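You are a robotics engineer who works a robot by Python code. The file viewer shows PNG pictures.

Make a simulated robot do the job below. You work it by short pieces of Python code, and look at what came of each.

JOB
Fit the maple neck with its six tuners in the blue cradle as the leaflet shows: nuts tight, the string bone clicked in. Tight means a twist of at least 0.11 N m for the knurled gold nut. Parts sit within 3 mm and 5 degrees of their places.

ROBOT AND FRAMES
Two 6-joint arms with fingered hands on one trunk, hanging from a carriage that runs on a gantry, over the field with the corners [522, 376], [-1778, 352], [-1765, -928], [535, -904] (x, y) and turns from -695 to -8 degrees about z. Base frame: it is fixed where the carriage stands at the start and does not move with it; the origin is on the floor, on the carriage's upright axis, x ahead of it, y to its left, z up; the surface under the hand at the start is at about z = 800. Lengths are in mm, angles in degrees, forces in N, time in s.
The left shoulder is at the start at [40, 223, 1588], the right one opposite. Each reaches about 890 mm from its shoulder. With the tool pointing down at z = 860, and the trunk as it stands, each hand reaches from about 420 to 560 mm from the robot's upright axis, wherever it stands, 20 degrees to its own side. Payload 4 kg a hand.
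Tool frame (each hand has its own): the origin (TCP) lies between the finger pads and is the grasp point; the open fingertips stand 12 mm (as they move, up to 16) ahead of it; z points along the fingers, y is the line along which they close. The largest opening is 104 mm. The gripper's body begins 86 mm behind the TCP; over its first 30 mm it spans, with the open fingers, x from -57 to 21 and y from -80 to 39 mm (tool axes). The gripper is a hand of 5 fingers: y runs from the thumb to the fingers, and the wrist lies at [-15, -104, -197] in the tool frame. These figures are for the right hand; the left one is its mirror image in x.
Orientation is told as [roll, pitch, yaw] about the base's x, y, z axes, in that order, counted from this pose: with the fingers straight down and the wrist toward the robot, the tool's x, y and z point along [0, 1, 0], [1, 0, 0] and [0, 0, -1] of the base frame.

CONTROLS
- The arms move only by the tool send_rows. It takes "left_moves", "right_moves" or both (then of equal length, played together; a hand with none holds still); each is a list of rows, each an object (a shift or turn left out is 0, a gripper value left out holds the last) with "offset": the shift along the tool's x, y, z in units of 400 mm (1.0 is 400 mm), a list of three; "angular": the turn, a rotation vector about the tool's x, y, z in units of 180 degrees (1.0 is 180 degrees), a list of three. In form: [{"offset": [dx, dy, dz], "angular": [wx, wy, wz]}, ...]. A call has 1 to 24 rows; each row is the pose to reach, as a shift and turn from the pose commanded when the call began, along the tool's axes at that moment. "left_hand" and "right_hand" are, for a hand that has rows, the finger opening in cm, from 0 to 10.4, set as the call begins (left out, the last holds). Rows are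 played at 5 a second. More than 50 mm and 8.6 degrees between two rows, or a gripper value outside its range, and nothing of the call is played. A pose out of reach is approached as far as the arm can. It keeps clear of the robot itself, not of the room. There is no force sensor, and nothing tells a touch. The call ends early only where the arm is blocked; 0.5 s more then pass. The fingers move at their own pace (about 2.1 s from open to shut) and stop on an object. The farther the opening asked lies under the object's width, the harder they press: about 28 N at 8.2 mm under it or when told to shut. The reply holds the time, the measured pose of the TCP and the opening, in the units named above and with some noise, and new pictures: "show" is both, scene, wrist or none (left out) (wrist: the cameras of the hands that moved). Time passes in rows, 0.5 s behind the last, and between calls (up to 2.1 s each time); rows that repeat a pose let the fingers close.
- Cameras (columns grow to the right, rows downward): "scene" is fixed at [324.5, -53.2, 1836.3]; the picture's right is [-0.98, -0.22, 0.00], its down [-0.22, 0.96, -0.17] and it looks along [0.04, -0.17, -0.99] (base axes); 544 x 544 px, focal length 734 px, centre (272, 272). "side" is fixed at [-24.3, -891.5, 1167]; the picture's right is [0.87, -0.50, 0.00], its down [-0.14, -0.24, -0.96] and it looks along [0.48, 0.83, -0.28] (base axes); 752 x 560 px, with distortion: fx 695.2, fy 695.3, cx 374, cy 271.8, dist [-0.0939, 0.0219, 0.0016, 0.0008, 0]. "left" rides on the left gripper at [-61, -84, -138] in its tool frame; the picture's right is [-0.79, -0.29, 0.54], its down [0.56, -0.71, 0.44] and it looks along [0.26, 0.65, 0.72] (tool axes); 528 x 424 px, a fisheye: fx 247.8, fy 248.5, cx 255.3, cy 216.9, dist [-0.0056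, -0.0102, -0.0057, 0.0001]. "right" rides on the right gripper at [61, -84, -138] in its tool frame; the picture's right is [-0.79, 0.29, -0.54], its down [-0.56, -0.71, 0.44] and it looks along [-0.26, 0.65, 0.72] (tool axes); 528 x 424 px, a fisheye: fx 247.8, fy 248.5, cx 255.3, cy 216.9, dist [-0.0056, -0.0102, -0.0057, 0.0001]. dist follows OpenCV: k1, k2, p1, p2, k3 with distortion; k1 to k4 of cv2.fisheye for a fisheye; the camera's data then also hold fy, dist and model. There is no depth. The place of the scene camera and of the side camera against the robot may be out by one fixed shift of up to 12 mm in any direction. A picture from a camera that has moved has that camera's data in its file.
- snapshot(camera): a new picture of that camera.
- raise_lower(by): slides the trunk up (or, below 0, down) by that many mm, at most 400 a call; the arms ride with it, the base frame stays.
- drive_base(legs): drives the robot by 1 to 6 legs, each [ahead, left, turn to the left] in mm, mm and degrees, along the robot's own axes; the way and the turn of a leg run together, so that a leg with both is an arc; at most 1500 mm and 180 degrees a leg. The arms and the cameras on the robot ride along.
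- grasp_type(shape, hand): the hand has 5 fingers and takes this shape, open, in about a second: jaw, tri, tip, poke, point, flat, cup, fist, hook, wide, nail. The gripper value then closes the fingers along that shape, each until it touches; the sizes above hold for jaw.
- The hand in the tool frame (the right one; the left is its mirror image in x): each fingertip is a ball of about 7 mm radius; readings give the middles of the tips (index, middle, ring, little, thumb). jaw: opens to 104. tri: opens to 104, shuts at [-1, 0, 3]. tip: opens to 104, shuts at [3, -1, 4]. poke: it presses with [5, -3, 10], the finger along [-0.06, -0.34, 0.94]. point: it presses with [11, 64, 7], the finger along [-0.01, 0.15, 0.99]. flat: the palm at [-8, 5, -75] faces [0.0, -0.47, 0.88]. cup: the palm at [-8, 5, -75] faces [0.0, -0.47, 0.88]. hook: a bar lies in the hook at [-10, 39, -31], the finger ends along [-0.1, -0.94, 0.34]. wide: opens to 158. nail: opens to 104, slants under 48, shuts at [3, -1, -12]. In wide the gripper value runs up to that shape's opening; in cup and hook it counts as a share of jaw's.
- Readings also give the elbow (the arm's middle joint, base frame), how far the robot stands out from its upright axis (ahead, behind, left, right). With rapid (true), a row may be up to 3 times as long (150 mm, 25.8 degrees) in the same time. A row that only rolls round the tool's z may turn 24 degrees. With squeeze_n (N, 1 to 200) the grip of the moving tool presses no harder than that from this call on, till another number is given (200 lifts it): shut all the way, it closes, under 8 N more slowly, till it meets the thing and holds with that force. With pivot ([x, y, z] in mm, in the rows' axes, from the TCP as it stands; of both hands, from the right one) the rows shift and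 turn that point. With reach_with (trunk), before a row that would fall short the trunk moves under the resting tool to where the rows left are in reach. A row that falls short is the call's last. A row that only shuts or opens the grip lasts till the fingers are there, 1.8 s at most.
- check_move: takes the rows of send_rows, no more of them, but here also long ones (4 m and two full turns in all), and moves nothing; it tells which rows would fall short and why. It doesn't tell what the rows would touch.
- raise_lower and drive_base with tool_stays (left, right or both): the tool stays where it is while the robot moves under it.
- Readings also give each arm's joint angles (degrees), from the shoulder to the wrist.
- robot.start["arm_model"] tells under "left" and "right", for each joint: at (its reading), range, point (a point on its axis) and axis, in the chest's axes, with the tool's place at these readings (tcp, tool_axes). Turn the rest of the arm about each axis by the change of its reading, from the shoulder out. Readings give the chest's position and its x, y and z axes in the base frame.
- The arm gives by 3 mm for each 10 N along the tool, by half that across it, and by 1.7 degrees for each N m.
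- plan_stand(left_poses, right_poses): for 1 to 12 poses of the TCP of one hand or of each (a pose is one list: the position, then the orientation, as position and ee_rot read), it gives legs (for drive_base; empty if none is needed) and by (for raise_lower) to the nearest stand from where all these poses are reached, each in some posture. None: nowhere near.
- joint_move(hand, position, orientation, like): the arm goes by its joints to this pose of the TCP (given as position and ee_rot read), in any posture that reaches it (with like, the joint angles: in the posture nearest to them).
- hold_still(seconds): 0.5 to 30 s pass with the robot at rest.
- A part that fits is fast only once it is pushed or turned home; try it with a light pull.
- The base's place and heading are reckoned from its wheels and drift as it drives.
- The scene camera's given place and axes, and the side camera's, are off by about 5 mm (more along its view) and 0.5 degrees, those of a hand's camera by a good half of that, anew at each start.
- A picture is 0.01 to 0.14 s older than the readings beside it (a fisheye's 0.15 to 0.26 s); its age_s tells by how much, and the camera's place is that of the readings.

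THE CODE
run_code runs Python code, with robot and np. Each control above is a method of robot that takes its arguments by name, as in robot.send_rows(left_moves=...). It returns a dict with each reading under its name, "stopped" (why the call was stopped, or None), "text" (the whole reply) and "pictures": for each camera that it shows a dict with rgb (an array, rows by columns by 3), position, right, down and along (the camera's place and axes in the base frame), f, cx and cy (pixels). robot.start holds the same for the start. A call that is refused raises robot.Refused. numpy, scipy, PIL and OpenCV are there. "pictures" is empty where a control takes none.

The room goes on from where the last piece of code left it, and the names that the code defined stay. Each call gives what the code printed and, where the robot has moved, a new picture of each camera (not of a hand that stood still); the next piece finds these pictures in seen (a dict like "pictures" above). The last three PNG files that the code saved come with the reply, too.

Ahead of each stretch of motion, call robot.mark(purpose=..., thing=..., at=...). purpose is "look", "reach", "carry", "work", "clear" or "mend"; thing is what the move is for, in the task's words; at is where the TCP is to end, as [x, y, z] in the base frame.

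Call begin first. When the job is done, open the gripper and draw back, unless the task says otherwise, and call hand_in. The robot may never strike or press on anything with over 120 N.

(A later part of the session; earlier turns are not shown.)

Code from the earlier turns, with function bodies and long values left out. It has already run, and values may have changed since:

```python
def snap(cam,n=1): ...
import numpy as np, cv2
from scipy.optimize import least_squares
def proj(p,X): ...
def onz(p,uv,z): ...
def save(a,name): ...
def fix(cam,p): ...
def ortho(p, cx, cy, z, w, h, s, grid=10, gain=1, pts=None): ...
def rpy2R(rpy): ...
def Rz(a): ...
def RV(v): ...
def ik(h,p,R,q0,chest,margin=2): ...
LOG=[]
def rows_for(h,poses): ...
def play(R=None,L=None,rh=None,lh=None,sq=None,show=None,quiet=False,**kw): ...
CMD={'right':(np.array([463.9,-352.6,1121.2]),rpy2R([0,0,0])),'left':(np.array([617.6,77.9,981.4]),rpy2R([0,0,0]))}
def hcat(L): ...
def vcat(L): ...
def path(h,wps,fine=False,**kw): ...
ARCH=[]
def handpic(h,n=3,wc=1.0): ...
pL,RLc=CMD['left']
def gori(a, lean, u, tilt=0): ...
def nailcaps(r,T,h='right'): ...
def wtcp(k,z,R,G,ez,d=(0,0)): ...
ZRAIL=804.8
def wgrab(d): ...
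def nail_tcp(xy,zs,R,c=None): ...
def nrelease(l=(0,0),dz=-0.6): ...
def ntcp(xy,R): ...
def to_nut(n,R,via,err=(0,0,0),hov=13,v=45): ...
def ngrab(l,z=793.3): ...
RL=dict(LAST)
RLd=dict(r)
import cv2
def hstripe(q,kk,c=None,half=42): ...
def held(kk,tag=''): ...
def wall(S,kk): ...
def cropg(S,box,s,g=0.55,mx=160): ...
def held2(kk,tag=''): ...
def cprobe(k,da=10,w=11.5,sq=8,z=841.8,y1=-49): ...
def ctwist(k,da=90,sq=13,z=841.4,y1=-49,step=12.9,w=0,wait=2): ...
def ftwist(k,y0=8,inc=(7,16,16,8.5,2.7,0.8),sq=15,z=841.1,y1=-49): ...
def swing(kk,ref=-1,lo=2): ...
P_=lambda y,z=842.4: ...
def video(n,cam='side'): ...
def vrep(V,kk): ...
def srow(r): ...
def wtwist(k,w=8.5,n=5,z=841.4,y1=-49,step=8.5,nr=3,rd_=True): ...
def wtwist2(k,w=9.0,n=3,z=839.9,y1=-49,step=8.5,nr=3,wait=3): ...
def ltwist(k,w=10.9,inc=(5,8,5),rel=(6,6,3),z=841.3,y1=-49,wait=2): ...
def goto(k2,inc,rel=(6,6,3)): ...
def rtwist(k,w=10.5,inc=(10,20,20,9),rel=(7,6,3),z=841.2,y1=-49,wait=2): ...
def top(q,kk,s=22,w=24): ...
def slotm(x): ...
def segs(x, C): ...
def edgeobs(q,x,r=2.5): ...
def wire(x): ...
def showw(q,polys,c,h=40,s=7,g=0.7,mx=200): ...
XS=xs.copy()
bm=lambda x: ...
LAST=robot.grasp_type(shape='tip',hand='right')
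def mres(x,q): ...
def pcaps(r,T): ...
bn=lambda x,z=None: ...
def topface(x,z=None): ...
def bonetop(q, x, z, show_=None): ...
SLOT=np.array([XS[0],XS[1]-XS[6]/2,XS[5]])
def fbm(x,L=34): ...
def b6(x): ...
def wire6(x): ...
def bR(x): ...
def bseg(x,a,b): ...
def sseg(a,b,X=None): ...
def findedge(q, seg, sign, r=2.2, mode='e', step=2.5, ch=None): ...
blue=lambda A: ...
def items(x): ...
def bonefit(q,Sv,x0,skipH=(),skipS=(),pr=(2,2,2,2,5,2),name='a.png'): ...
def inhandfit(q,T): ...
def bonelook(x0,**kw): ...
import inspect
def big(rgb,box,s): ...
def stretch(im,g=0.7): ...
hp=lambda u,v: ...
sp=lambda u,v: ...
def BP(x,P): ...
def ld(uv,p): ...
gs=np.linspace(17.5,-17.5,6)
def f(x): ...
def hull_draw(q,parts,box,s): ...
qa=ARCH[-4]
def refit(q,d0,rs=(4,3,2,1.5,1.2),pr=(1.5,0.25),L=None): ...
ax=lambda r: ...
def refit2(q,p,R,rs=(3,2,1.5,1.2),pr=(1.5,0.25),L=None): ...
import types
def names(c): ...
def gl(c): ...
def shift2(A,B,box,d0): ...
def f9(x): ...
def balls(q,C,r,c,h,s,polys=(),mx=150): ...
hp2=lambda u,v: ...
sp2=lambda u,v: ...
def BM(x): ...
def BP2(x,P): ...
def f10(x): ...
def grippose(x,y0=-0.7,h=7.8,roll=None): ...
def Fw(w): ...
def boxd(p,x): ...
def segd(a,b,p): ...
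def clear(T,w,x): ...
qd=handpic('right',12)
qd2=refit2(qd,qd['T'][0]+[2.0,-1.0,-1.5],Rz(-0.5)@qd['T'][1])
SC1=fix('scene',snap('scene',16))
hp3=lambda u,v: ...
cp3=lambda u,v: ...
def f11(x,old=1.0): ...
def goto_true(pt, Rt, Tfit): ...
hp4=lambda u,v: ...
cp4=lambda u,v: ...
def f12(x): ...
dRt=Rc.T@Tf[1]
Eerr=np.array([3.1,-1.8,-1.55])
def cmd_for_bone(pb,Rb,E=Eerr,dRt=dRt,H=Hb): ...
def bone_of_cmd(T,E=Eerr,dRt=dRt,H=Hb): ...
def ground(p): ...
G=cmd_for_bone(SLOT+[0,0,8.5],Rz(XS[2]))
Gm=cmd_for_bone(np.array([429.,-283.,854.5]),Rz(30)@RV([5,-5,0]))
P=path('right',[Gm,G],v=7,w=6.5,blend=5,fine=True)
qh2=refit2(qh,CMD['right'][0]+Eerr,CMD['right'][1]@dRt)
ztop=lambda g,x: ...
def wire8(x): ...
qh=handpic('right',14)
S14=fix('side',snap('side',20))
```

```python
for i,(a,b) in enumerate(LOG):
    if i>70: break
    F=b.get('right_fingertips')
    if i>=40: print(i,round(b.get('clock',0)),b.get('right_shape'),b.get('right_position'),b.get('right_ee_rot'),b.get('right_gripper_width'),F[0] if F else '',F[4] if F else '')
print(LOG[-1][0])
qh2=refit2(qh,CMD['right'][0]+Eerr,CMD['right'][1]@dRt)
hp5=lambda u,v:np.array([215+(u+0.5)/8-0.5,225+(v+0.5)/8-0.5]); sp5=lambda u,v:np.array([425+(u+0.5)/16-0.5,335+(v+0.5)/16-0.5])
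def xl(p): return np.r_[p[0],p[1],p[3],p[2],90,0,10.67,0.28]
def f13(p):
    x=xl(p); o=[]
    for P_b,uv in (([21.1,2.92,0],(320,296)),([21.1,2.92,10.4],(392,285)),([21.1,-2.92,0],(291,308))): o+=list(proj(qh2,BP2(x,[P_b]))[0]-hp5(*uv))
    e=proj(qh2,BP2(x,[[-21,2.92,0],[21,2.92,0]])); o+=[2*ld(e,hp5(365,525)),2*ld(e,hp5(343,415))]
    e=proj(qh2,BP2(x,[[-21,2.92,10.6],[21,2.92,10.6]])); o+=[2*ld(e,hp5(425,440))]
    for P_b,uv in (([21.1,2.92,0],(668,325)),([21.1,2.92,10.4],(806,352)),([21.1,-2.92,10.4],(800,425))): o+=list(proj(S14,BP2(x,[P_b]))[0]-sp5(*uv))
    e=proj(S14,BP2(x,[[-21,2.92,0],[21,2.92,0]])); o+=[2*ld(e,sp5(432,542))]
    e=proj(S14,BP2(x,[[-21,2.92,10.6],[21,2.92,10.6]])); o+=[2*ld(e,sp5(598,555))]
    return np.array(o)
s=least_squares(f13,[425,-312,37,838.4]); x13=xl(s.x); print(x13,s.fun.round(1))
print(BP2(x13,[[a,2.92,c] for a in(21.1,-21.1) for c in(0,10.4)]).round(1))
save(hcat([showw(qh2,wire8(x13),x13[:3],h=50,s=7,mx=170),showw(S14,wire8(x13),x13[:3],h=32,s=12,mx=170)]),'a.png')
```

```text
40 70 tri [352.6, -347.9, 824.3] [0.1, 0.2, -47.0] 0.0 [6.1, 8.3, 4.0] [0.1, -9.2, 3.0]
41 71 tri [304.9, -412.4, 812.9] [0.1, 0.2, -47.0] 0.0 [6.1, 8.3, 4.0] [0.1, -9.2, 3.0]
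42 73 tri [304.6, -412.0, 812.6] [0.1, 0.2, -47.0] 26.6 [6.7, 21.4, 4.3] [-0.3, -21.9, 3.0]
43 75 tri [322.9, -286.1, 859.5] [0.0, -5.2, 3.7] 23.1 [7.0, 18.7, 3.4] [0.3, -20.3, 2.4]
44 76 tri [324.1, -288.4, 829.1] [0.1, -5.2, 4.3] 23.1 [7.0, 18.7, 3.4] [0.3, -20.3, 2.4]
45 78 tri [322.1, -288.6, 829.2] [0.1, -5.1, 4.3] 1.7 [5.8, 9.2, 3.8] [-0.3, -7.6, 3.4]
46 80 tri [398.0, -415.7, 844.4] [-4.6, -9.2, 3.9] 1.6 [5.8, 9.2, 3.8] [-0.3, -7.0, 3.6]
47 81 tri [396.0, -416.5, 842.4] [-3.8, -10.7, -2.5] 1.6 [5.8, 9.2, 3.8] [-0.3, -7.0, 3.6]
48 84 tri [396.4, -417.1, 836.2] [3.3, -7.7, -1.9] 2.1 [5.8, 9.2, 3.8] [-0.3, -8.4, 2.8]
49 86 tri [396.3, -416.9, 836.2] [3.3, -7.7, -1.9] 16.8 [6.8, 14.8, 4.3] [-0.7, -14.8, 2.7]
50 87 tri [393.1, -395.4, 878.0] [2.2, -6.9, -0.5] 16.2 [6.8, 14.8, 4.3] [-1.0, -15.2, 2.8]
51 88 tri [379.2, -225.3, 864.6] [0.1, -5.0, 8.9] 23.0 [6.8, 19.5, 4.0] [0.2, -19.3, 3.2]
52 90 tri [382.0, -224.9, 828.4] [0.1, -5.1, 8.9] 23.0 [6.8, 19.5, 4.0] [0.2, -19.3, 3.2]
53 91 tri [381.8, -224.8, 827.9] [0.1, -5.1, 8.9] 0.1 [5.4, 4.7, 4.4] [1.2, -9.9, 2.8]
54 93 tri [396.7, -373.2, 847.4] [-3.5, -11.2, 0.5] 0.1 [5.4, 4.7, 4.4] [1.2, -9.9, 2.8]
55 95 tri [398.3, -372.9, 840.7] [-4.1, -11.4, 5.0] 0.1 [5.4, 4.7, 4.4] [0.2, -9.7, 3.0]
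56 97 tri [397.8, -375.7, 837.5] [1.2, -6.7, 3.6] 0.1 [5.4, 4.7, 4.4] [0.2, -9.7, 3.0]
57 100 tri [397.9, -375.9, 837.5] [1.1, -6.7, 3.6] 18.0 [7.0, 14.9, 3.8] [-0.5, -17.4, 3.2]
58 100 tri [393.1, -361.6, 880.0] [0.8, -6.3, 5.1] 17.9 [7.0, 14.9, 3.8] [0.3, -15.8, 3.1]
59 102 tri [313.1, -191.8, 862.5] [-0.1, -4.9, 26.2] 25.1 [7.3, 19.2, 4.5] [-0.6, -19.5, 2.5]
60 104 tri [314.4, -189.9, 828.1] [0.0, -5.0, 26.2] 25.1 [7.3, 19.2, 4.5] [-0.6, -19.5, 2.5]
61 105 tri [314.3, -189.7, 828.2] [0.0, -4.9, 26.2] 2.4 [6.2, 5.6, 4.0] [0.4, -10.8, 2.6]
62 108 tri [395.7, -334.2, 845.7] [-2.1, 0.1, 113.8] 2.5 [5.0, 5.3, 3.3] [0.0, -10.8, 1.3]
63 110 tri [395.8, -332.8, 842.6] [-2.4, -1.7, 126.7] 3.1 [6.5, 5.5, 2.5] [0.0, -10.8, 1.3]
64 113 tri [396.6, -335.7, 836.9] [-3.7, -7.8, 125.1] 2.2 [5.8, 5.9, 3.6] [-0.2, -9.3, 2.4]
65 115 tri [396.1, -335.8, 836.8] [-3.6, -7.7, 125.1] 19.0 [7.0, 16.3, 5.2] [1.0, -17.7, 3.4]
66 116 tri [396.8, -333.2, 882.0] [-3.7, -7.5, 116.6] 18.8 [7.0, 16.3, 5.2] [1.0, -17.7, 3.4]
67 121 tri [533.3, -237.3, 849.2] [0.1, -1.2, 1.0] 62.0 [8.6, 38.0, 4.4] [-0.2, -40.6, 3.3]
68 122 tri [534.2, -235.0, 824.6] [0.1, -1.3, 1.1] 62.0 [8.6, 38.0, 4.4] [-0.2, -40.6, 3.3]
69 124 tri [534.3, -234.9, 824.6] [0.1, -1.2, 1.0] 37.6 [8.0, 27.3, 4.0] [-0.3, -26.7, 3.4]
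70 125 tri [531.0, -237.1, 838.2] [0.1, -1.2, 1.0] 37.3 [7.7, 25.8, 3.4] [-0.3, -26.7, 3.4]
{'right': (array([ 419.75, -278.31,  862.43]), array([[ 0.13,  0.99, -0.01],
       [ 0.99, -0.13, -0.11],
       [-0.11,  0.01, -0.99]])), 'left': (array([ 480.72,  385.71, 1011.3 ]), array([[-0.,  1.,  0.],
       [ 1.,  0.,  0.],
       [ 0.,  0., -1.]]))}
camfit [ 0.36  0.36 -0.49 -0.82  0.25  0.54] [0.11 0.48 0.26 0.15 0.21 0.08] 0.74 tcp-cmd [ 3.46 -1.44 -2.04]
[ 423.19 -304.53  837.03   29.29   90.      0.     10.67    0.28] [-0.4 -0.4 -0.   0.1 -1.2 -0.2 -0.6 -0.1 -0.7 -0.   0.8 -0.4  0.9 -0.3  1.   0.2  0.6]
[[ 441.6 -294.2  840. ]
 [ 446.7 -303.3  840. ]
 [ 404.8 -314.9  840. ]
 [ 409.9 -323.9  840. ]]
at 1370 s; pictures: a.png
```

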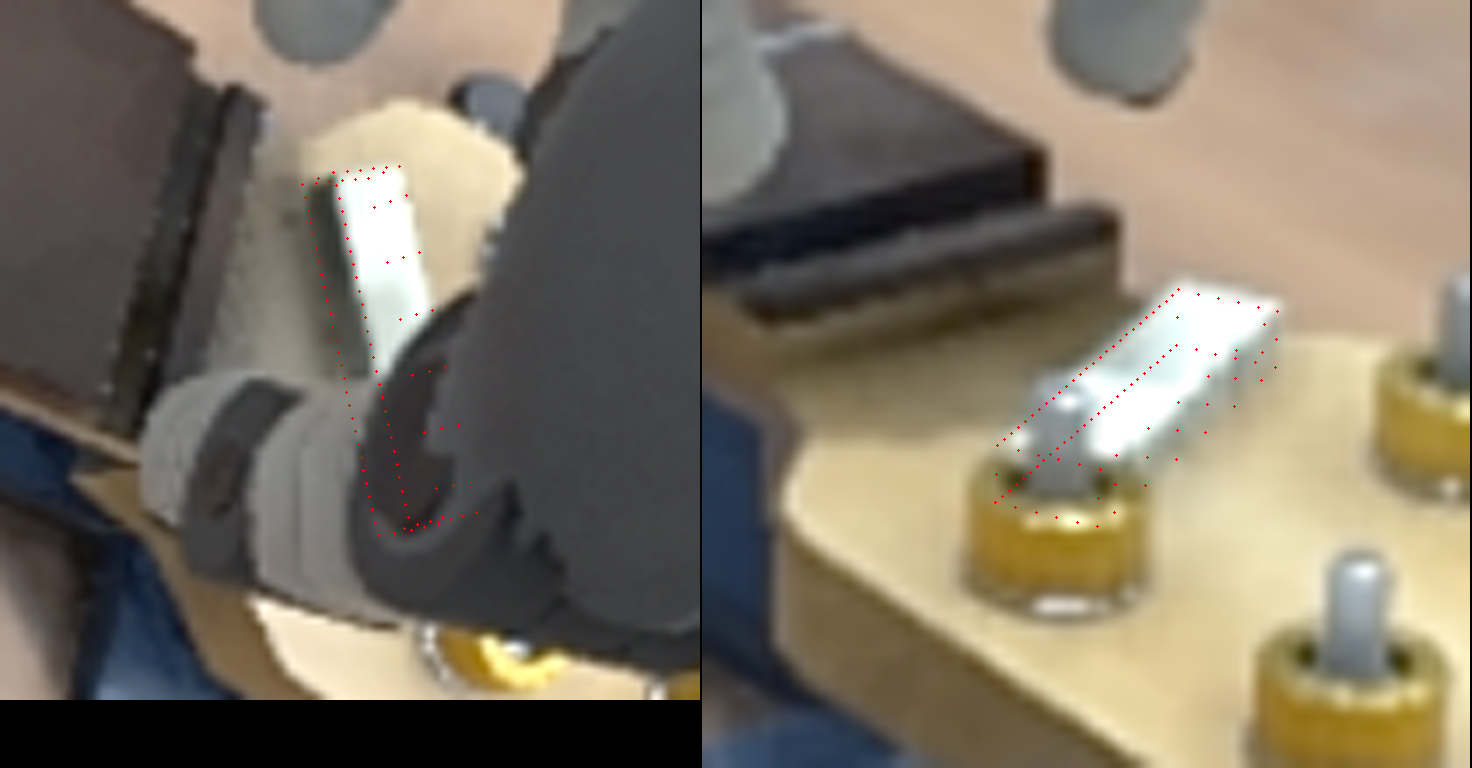

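```python
fn=[k for k,v in globals().items() if isinstance(v,types.FunctionType) and v.__globals__ is globals()]
print(fn)
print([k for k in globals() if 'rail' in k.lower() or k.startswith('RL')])
SC5=fix('scene',snap('scene',12))
save(hcat([cropg(qd['raw'],(65,150,145,245),8,0.7,120),cropg(S14,(330,335,390,380),12,0.7,130)]),'a.png')
save(hcat([cropg(SC5,(250,270,295,330),12,0.7,160),cropg(qa['raw'],(50,270,125,340),10,0.7,120)]),'b.png')
```

```text
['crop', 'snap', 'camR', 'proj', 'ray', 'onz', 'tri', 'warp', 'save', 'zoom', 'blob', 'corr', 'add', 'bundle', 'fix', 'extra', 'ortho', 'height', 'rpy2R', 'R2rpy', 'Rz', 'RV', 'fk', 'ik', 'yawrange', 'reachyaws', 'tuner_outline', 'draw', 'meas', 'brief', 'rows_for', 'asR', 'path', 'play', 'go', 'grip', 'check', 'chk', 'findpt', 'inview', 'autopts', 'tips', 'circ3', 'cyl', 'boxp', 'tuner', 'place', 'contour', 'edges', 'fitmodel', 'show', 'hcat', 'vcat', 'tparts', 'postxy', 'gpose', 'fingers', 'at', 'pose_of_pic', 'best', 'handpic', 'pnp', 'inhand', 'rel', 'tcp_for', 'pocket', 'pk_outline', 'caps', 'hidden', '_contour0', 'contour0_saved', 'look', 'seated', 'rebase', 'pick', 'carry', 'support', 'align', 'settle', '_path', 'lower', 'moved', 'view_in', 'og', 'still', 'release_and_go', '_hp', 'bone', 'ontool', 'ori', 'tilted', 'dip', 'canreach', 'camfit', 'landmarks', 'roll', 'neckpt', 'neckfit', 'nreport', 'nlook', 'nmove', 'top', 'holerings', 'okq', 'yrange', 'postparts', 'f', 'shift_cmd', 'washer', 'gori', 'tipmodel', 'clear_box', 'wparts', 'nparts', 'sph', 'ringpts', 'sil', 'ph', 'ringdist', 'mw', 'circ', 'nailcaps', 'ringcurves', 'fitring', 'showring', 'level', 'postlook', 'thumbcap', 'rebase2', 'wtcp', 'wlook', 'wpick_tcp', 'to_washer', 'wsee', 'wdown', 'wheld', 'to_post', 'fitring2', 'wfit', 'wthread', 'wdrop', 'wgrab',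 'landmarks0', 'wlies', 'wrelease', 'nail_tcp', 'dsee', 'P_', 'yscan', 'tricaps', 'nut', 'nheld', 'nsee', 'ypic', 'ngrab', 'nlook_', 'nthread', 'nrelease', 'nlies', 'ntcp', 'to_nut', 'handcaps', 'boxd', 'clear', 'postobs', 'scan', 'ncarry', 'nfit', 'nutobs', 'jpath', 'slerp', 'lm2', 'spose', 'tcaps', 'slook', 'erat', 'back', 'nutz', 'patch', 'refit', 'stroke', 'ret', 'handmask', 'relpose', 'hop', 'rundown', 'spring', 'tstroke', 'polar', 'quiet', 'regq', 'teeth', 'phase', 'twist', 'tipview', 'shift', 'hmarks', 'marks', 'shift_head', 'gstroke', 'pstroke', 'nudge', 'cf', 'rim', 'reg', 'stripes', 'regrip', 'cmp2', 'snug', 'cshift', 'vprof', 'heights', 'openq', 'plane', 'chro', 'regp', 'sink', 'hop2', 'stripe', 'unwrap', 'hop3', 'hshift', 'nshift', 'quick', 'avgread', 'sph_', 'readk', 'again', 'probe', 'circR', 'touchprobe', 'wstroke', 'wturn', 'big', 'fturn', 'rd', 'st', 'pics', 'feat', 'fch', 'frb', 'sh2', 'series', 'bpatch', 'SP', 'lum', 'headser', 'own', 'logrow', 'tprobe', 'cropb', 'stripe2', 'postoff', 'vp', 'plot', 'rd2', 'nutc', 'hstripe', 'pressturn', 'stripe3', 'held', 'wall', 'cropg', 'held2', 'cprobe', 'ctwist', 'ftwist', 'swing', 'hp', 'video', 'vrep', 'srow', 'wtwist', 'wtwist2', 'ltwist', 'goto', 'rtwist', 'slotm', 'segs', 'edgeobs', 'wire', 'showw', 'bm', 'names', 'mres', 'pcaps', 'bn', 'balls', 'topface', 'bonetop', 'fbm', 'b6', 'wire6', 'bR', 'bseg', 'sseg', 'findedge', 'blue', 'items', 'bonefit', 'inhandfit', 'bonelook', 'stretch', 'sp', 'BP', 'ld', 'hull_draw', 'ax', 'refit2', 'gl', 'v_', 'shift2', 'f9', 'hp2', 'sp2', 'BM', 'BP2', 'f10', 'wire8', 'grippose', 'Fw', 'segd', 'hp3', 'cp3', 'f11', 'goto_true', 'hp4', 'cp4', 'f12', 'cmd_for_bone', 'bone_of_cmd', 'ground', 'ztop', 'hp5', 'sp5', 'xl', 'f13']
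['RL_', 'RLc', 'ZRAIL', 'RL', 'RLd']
at 1370 s; pictures: a.png, b.png
```

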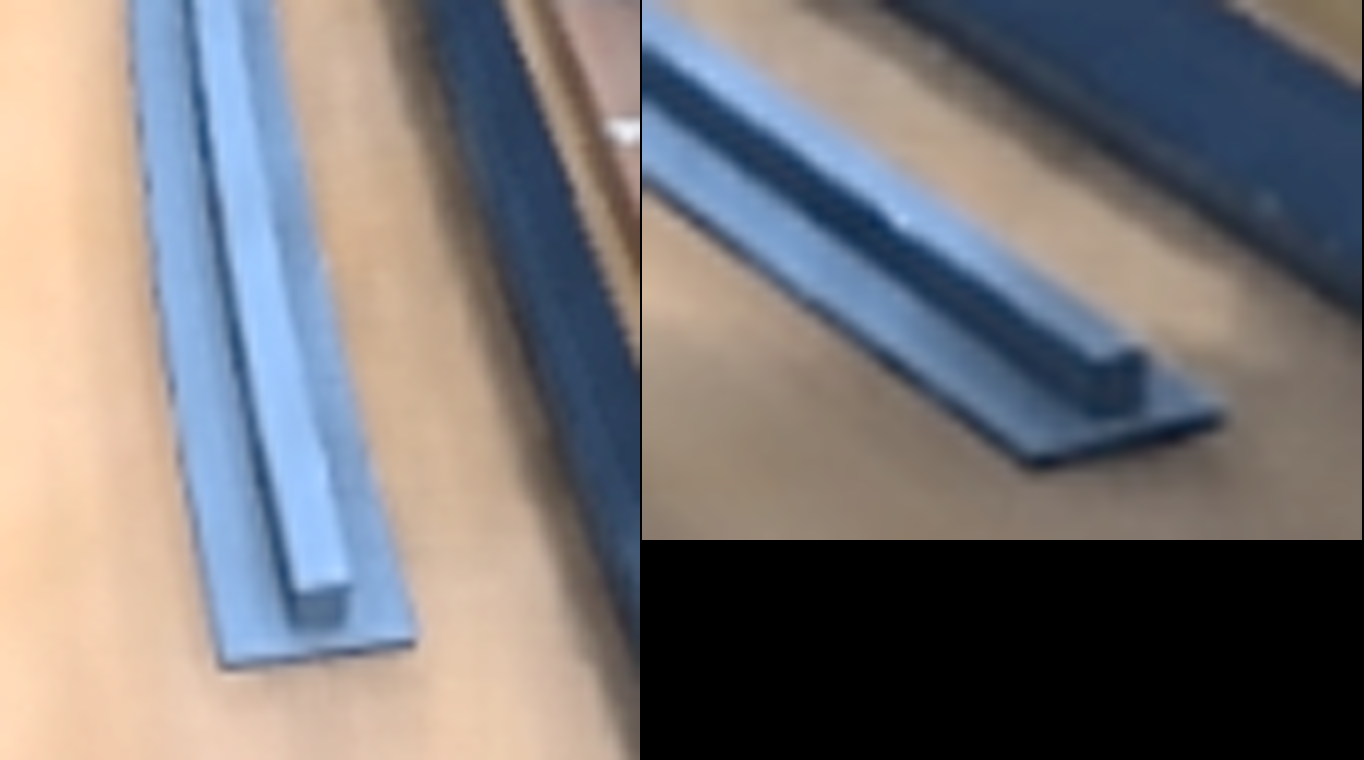

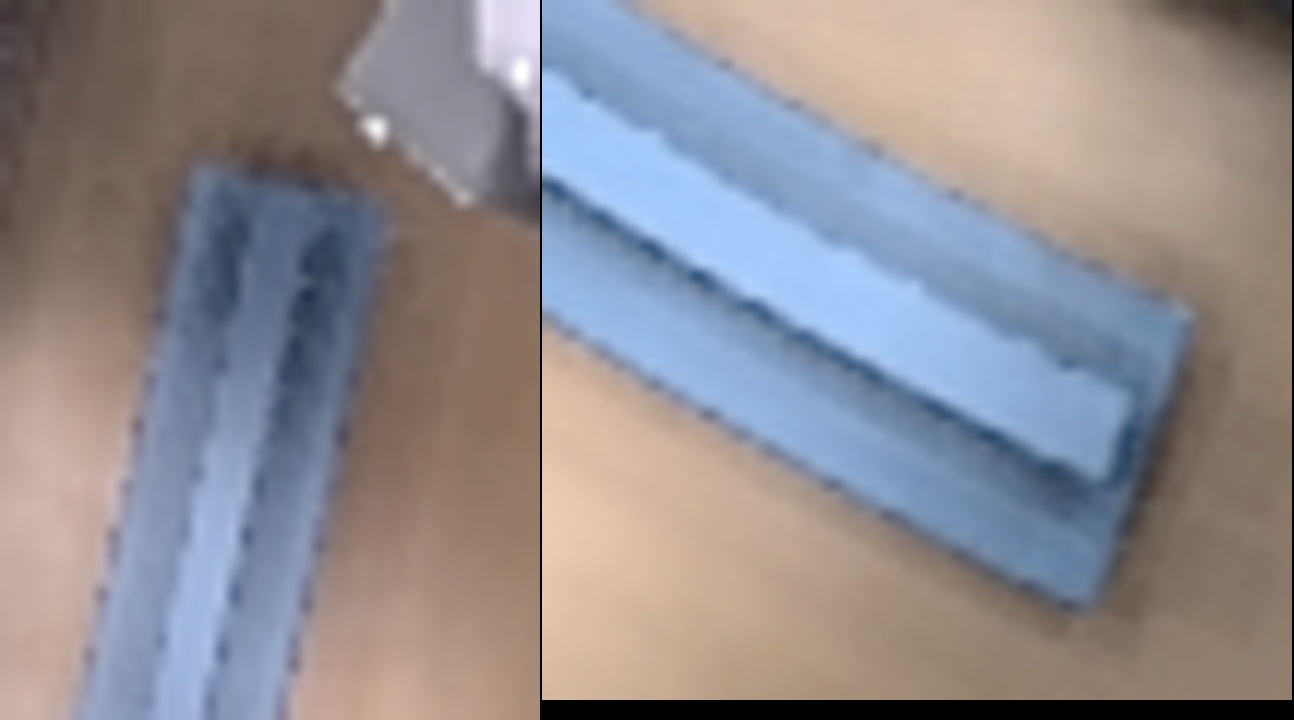

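```python
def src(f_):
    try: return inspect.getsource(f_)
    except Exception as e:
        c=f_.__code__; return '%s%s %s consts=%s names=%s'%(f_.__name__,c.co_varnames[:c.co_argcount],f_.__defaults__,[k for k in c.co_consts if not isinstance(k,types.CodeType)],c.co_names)
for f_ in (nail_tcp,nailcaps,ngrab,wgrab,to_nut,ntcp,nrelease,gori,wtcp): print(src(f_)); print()
print(ZRAIL,RL,RLd,RLc)
for i,(a,b) in enumerate(LOG):
    if 150<i<200 and b.get('right_shape')=='nail': F=b['right_fingertips']; print(i,round(b['clock']),b['right_position'],b['right_ee_rot'],b['right_gripper_width'],F[0],F[4],'cmd',a['right'][0].round(1) if 'right' in a else '')
print(LOG[144][1]['right_fingertips'],[(i,LOG[i][0]['right'][0].round(1)) for i in (111,112,113,129,130,131,142,143,144) if 'right' in LOG[i][0]])
```

```text
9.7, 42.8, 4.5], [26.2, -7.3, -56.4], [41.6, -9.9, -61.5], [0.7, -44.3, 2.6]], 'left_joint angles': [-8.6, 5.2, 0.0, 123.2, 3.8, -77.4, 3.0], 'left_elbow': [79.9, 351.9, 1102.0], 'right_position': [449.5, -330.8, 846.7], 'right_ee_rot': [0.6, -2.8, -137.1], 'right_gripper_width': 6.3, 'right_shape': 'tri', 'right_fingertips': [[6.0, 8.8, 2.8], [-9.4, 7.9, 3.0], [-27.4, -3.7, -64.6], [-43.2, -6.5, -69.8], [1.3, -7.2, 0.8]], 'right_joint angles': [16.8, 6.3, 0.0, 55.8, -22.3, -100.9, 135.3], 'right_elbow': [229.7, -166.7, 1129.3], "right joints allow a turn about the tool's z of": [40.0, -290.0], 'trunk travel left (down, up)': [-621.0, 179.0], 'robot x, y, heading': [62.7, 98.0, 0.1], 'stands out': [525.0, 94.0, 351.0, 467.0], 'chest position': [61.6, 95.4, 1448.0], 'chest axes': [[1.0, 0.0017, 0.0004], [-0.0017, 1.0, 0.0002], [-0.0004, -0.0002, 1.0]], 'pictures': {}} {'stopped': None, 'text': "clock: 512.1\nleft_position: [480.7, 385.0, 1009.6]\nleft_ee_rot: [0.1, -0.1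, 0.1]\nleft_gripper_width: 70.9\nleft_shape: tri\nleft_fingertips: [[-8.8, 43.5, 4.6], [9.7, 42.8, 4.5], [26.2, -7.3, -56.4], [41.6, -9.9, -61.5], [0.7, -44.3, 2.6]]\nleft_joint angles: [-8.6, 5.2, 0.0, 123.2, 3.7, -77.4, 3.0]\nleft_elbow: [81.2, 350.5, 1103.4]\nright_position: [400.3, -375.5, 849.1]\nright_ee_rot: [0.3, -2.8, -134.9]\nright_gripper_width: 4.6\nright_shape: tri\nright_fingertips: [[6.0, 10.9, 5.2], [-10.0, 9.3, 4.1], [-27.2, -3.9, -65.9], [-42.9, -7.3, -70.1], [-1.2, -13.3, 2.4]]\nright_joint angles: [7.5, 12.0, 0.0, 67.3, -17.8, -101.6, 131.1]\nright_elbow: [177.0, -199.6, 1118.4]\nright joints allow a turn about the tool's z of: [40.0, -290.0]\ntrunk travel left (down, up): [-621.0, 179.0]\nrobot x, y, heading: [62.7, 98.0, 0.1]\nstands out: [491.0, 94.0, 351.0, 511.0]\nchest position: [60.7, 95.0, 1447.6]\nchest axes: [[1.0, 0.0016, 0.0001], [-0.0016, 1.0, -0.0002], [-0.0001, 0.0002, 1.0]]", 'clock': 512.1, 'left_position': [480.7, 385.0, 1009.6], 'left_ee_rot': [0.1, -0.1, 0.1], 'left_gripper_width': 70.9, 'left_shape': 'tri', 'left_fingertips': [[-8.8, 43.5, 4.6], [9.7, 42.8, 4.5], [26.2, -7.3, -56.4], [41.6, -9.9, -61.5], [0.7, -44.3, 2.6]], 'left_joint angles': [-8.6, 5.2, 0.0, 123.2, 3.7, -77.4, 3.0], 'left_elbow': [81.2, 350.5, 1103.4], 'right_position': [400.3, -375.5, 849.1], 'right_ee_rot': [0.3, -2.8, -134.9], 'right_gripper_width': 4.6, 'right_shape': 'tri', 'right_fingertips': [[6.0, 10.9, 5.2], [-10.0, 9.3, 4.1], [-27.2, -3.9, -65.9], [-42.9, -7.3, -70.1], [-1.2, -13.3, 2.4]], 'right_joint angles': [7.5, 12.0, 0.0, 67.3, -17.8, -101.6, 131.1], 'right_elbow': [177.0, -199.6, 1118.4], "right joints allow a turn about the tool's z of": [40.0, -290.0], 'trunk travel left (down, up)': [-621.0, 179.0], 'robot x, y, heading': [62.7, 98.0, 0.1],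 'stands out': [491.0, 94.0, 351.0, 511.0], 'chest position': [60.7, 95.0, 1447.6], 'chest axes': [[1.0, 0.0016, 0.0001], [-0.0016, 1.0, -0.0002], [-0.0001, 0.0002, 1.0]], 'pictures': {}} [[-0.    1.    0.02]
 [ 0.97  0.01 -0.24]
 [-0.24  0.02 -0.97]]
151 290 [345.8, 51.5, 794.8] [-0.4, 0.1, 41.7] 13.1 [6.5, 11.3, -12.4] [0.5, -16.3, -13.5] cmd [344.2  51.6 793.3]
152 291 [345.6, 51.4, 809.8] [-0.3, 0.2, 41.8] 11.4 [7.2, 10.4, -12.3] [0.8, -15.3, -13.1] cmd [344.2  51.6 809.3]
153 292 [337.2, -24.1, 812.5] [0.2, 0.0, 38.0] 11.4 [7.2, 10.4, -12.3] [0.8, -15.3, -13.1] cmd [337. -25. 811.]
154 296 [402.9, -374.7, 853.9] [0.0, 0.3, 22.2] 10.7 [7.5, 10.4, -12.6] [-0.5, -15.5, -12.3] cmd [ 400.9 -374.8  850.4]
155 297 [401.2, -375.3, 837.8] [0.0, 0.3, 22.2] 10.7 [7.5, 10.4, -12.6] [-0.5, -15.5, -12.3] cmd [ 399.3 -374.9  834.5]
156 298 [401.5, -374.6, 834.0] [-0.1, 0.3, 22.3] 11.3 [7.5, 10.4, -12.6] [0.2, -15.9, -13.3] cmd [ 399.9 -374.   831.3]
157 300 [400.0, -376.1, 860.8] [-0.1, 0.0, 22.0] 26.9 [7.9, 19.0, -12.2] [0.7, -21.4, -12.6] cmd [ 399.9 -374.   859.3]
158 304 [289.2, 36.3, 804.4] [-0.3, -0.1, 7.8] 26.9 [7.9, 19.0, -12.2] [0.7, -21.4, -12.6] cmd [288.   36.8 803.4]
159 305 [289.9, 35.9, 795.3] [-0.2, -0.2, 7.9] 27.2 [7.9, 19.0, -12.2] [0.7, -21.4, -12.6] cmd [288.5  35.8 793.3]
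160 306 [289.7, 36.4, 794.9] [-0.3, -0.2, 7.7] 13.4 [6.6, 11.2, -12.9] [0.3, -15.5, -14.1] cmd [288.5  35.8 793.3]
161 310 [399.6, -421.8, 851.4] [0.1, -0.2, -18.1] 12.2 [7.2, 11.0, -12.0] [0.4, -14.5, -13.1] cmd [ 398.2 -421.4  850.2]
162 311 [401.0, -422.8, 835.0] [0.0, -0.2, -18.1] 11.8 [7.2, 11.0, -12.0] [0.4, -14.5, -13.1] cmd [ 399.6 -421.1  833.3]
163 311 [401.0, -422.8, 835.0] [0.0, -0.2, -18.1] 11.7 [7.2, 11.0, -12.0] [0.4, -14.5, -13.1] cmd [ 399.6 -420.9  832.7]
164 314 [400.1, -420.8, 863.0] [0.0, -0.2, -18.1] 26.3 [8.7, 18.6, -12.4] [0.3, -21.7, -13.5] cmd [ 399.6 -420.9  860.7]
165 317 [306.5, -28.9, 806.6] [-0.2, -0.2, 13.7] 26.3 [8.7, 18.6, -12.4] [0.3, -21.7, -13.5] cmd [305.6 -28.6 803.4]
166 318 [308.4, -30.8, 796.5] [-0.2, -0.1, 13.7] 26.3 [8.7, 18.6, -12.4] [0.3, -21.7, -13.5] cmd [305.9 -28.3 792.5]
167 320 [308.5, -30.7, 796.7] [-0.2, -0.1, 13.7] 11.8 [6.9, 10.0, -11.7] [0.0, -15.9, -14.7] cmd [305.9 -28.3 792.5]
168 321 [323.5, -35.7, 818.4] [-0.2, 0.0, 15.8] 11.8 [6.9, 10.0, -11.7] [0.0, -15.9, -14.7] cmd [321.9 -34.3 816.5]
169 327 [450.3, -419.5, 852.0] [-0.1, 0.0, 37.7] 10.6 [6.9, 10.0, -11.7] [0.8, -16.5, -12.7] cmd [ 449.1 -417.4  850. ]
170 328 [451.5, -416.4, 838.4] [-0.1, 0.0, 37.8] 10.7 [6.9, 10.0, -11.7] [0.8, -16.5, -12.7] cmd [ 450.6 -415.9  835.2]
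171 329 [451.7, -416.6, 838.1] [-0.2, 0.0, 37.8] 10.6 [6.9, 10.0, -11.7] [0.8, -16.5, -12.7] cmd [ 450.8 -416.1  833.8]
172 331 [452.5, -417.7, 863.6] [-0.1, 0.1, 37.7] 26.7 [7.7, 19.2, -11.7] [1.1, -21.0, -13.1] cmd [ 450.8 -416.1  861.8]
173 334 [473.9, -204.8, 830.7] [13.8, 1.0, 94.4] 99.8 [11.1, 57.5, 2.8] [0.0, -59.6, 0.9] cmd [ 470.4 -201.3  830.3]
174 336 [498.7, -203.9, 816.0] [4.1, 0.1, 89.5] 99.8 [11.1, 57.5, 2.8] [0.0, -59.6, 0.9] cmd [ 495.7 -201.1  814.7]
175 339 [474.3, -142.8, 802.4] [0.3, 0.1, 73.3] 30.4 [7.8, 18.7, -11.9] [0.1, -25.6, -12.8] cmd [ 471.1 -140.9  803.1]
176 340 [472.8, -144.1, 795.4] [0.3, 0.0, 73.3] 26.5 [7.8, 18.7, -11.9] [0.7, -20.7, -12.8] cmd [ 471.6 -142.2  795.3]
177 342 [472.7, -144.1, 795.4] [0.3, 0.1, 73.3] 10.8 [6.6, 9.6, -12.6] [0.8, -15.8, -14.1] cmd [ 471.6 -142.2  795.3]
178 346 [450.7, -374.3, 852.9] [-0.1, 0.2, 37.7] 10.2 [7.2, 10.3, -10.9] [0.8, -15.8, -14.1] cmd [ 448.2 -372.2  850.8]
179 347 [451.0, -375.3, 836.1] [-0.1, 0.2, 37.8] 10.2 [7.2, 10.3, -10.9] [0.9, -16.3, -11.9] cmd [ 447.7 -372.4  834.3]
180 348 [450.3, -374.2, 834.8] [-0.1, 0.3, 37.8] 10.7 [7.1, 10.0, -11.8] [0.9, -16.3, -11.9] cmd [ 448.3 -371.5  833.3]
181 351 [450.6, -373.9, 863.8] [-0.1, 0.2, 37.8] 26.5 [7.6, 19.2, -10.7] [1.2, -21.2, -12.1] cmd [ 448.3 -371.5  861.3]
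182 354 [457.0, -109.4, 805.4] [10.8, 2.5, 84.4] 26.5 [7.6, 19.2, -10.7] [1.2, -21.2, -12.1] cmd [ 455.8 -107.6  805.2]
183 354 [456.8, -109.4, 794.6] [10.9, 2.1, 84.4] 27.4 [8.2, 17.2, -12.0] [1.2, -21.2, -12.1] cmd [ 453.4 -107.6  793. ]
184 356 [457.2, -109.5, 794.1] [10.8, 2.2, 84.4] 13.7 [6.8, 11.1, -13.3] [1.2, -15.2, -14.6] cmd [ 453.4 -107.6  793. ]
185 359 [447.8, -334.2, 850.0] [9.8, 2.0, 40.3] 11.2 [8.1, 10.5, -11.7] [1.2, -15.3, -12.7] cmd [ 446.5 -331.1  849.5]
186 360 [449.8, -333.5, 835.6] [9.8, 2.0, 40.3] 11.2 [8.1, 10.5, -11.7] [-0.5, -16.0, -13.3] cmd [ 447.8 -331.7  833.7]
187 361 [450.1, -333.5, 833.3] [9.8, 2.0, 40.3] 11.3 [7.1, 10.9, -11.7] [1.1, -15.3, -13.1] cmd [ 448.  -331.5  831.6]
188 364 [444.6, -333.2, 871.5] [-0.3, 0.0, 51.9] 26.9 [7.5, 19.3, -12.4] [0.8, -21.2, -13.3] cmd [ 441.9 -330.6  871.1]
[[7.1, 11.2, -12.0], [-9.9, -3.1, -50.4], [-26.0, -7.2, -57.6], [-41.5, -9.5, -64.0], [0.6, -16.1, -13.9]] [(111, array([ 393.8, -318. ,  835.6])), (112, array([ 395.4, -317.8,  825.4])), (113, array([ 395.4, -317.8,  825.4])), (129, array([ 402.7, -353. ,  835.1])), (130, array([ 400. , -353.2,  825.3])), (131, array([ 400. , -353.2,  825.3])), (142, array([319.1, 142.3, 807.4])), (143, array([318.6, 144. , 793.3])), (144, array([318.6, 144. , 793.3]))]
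at 1370 s; pictures: none, as the robot has not moved
```

```python
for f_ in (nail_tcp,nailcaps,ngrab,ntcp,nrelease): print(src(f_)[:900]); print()
print(ZRAIL)
idx=[i for i,a in enumerate(ARCH) if abs(a['T'][0][2]-795)<3 or abs(a['T'][0][2]-827)<3]
print([(i,ARCH[i]['T'][0].round(0)) for i in idx])
ims=[cropg(ARCH[i]['raw'],(215,205,325,335),5,0.7,140) for i in idx[-3:]]
save(hcat(ims),'a.png')
```

```text
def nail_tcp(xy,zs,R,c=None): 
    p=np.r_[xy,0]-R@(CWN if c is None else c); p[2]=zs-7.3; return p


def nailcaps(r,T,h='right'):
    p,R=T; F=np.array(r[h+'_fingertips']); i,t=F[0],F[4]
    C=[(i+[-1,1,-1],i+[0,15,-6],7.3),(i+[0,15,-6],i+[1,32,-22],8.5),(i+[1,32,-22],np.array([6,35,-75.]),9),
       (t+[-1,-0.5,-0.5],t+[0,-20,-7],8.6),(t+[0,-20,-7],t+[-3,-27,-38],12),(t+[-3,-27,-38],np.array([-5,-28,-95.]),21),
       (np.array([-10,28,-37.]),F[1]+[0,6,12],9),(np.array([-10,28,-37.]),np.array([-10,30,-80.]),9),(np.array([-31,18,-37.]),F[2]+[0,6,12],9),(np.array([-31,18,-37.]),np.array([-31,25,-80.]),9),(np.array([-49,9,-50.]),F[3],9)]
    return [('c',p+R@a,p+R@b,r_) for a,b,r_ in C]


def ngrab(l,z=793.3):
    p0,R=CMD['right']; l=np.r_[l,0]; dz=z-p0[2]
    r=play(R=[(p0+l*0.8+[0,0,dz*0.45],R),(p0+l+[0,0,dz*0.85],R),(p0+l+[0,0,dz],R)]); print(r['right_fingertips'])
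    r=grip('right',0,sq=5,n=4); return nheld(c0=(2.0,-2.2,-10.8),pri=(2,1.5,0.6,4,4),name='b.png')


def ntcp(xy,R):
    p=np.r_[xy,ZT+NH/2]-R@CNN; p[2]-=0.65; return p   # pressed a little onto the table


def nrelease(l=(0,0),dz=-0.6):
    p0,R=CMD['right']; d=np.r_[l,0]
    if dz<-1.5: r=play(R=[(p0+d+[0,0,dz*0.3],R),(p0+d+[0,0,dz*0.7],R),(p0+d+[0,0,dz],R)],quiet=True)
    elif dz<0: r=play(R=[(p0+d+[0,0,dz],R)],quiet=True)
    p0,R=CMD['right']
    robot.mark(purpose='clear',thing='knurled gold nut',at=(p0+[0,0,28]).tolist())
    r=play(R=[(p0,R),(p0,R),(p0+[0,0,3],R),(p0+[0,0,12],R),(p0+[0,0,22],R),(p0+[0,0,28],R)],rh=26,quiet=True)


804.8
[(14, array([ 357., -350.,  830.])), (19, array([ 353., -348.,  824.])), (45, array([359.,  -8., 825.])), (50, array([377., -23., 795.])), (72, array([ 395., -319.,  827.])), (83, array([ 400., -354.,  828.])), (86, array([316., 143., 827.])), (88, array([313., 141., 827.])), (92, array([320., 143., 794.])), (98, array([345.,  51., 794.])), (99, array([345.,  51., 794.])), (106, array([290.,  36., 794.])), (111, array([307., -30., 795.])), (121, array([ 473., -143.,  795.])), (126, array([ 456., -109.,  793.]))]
at 1370 s; pictures: a.png
```

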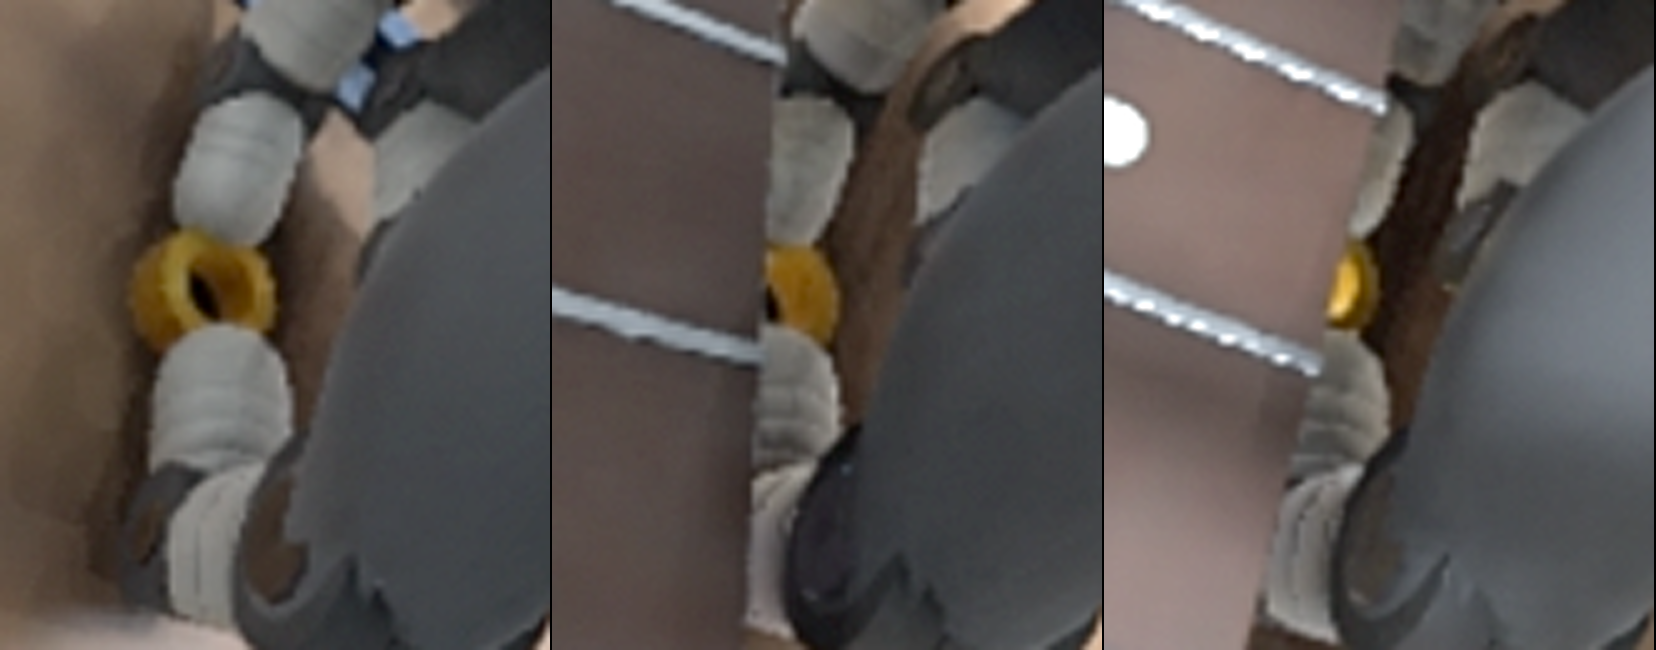

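```python
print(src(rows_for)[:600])
def Rhand(roll,yaw=0.4,skew=-8.3): return Rz(yaw)@RV([roll,0,0])@rpy2R([0,0,skew])
for th in (-45,-55,-65,-70):
    R=Rhand(th); tip=SLOT+[0,0,14]; p=tip-R@np.array([3.5,-1.5,-12.])
    R1=Rhand(0); p1=SLOT+[0,-20,25]-R1@np.array([3.5,-1.5,-12.])
    P=path('right',[(p1,R1),(p,R)],v=30,w=8,blend=5)
    t=robot.check_move(right_moves=rows_for('right',P))['text']
    print(th,len(P),t[:400].replace('\n',' | '),' camera',(p+R@np.array([61,-84,-138.])).round(0),'wrist',(p+R@np.array([-15,-104,-197.])).round(0))
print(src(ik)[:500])
```

```text
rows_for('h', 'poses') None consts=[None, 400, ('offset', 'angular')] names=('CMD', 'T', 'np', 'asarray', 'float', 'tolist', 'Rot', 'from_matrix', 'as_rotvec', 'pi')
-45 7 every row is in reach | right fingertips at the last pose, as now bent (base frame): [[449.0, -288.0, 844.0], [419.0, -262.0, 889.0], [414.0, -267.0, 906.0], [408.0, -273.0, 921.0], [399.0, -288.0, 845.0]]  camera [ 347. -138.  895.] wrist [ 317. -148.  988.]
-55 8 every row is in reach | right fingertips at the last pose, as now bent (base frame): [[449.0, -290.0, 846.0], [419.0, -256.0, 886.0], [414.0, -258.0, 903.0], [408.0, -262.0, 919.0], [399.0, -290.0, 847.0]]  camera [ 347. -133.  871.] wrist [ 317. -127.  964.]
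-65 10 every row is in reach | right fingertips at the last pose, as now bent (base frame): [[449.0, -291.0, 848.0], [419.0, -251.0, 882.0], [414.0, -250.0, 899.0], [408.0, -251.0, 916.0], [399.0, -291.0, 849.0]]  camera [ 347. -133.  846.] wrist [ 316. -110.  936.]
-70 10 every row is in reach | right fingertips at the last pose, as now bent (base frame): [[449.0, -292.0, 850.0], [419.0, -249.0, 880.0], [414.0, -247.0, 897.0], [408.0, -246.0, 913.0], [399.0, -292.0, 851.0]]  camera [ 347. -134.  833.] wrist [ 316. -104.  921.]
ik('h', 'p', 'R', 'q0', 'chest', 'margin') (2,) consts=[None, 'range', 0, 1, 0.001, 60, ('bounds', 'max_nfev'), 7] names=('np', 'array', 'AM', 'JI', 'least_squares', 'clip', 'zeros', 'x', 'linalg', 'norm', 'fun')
at 1370 s; pictures: scene, side
```

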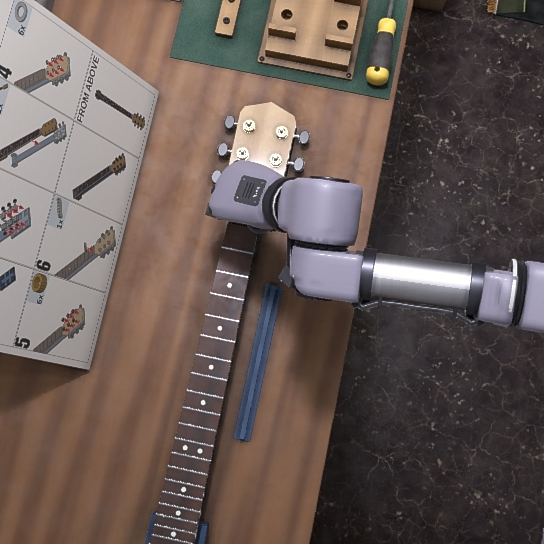

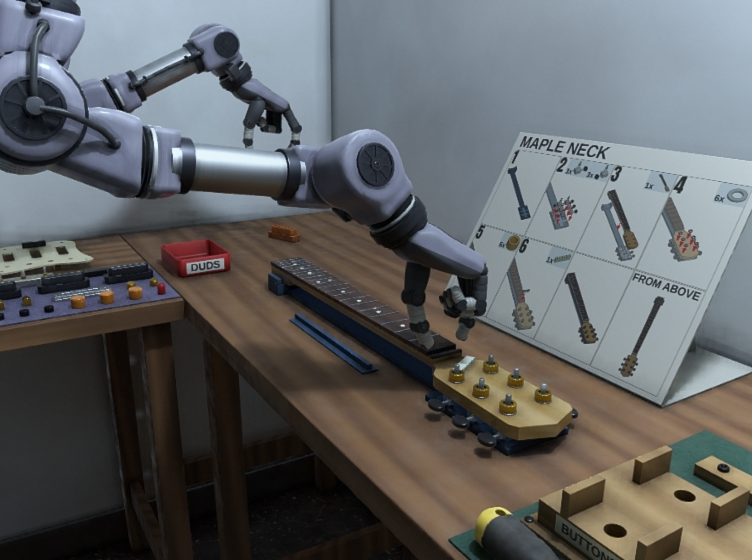

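```python
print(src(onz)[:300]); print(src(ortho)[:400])
for uv in ((280,270),(385,212),(430,215),(530,290),(225,785),(270,865),(480,955)): print(onz(qh2,hp5(*uv),835.0).round(1))
for uv in ((165,545),(140,620),(600,955),(810,398),(930,405)): print('side',onz(S14,sp5(*uv),835.0).round(1))
# top view from the pre-grip picture
xs=np.arange(378,468,0.125); ys=np.arange(-270,-345,-0.125); X,Y=np.meshgrid(xs,ys)
def topv(q,z):
    uv=proj(q,np.c_[X.ravel(),Y.ravel(),np.full(X.size,z)]).reshape(*X.shape,2).astype(np.float32)
    a=cv2.remap(np.asarray(q['rgb'],np.float32),uv[...,0],uv[...,1],cv2.INTER_CUBIC); a=(255*np.clip(a/170,0,1)**0.7).astype(np.uint8)
    for x_ in range(380,468,10): a[::6,int((x_-378)*8)]=(255,0,0)
    for y_ in range(-270,-345,-10): a[int((-270-y_)*8),::6]=(255,0,0)
    return a
save(vcat([hcat([topv(qh2,835.0),topv(S14,835.0)]),hcat([topv(qd2,835.0),topv(SC1,835.0)])]),'a.png')
```

```text
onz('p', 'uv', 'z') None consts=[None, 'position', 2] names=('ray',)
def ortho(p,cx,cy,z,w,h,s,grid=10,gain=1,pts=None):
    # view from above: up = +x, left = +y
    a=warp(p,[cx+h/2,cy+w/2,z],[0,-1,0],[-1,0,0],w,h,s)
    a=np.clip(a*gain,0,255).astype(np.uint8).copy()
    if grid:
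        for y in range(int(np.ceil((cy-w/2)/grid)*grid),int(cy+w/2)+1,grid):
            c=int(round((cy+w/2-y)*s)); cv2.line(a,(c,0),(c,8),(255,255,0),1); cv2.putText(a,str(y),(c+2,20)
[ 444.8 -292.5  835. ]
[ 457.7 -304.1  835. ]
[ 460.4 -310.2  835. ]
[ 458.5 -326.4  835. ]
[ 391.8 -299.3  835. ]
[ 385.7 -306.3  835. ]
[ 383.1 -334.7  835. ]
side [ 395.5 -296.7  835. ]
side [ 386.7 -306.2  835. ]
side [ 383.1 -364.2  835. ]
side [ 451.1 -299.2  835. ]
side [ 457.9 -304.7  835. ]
at 1370 s; pictures: a.png
```

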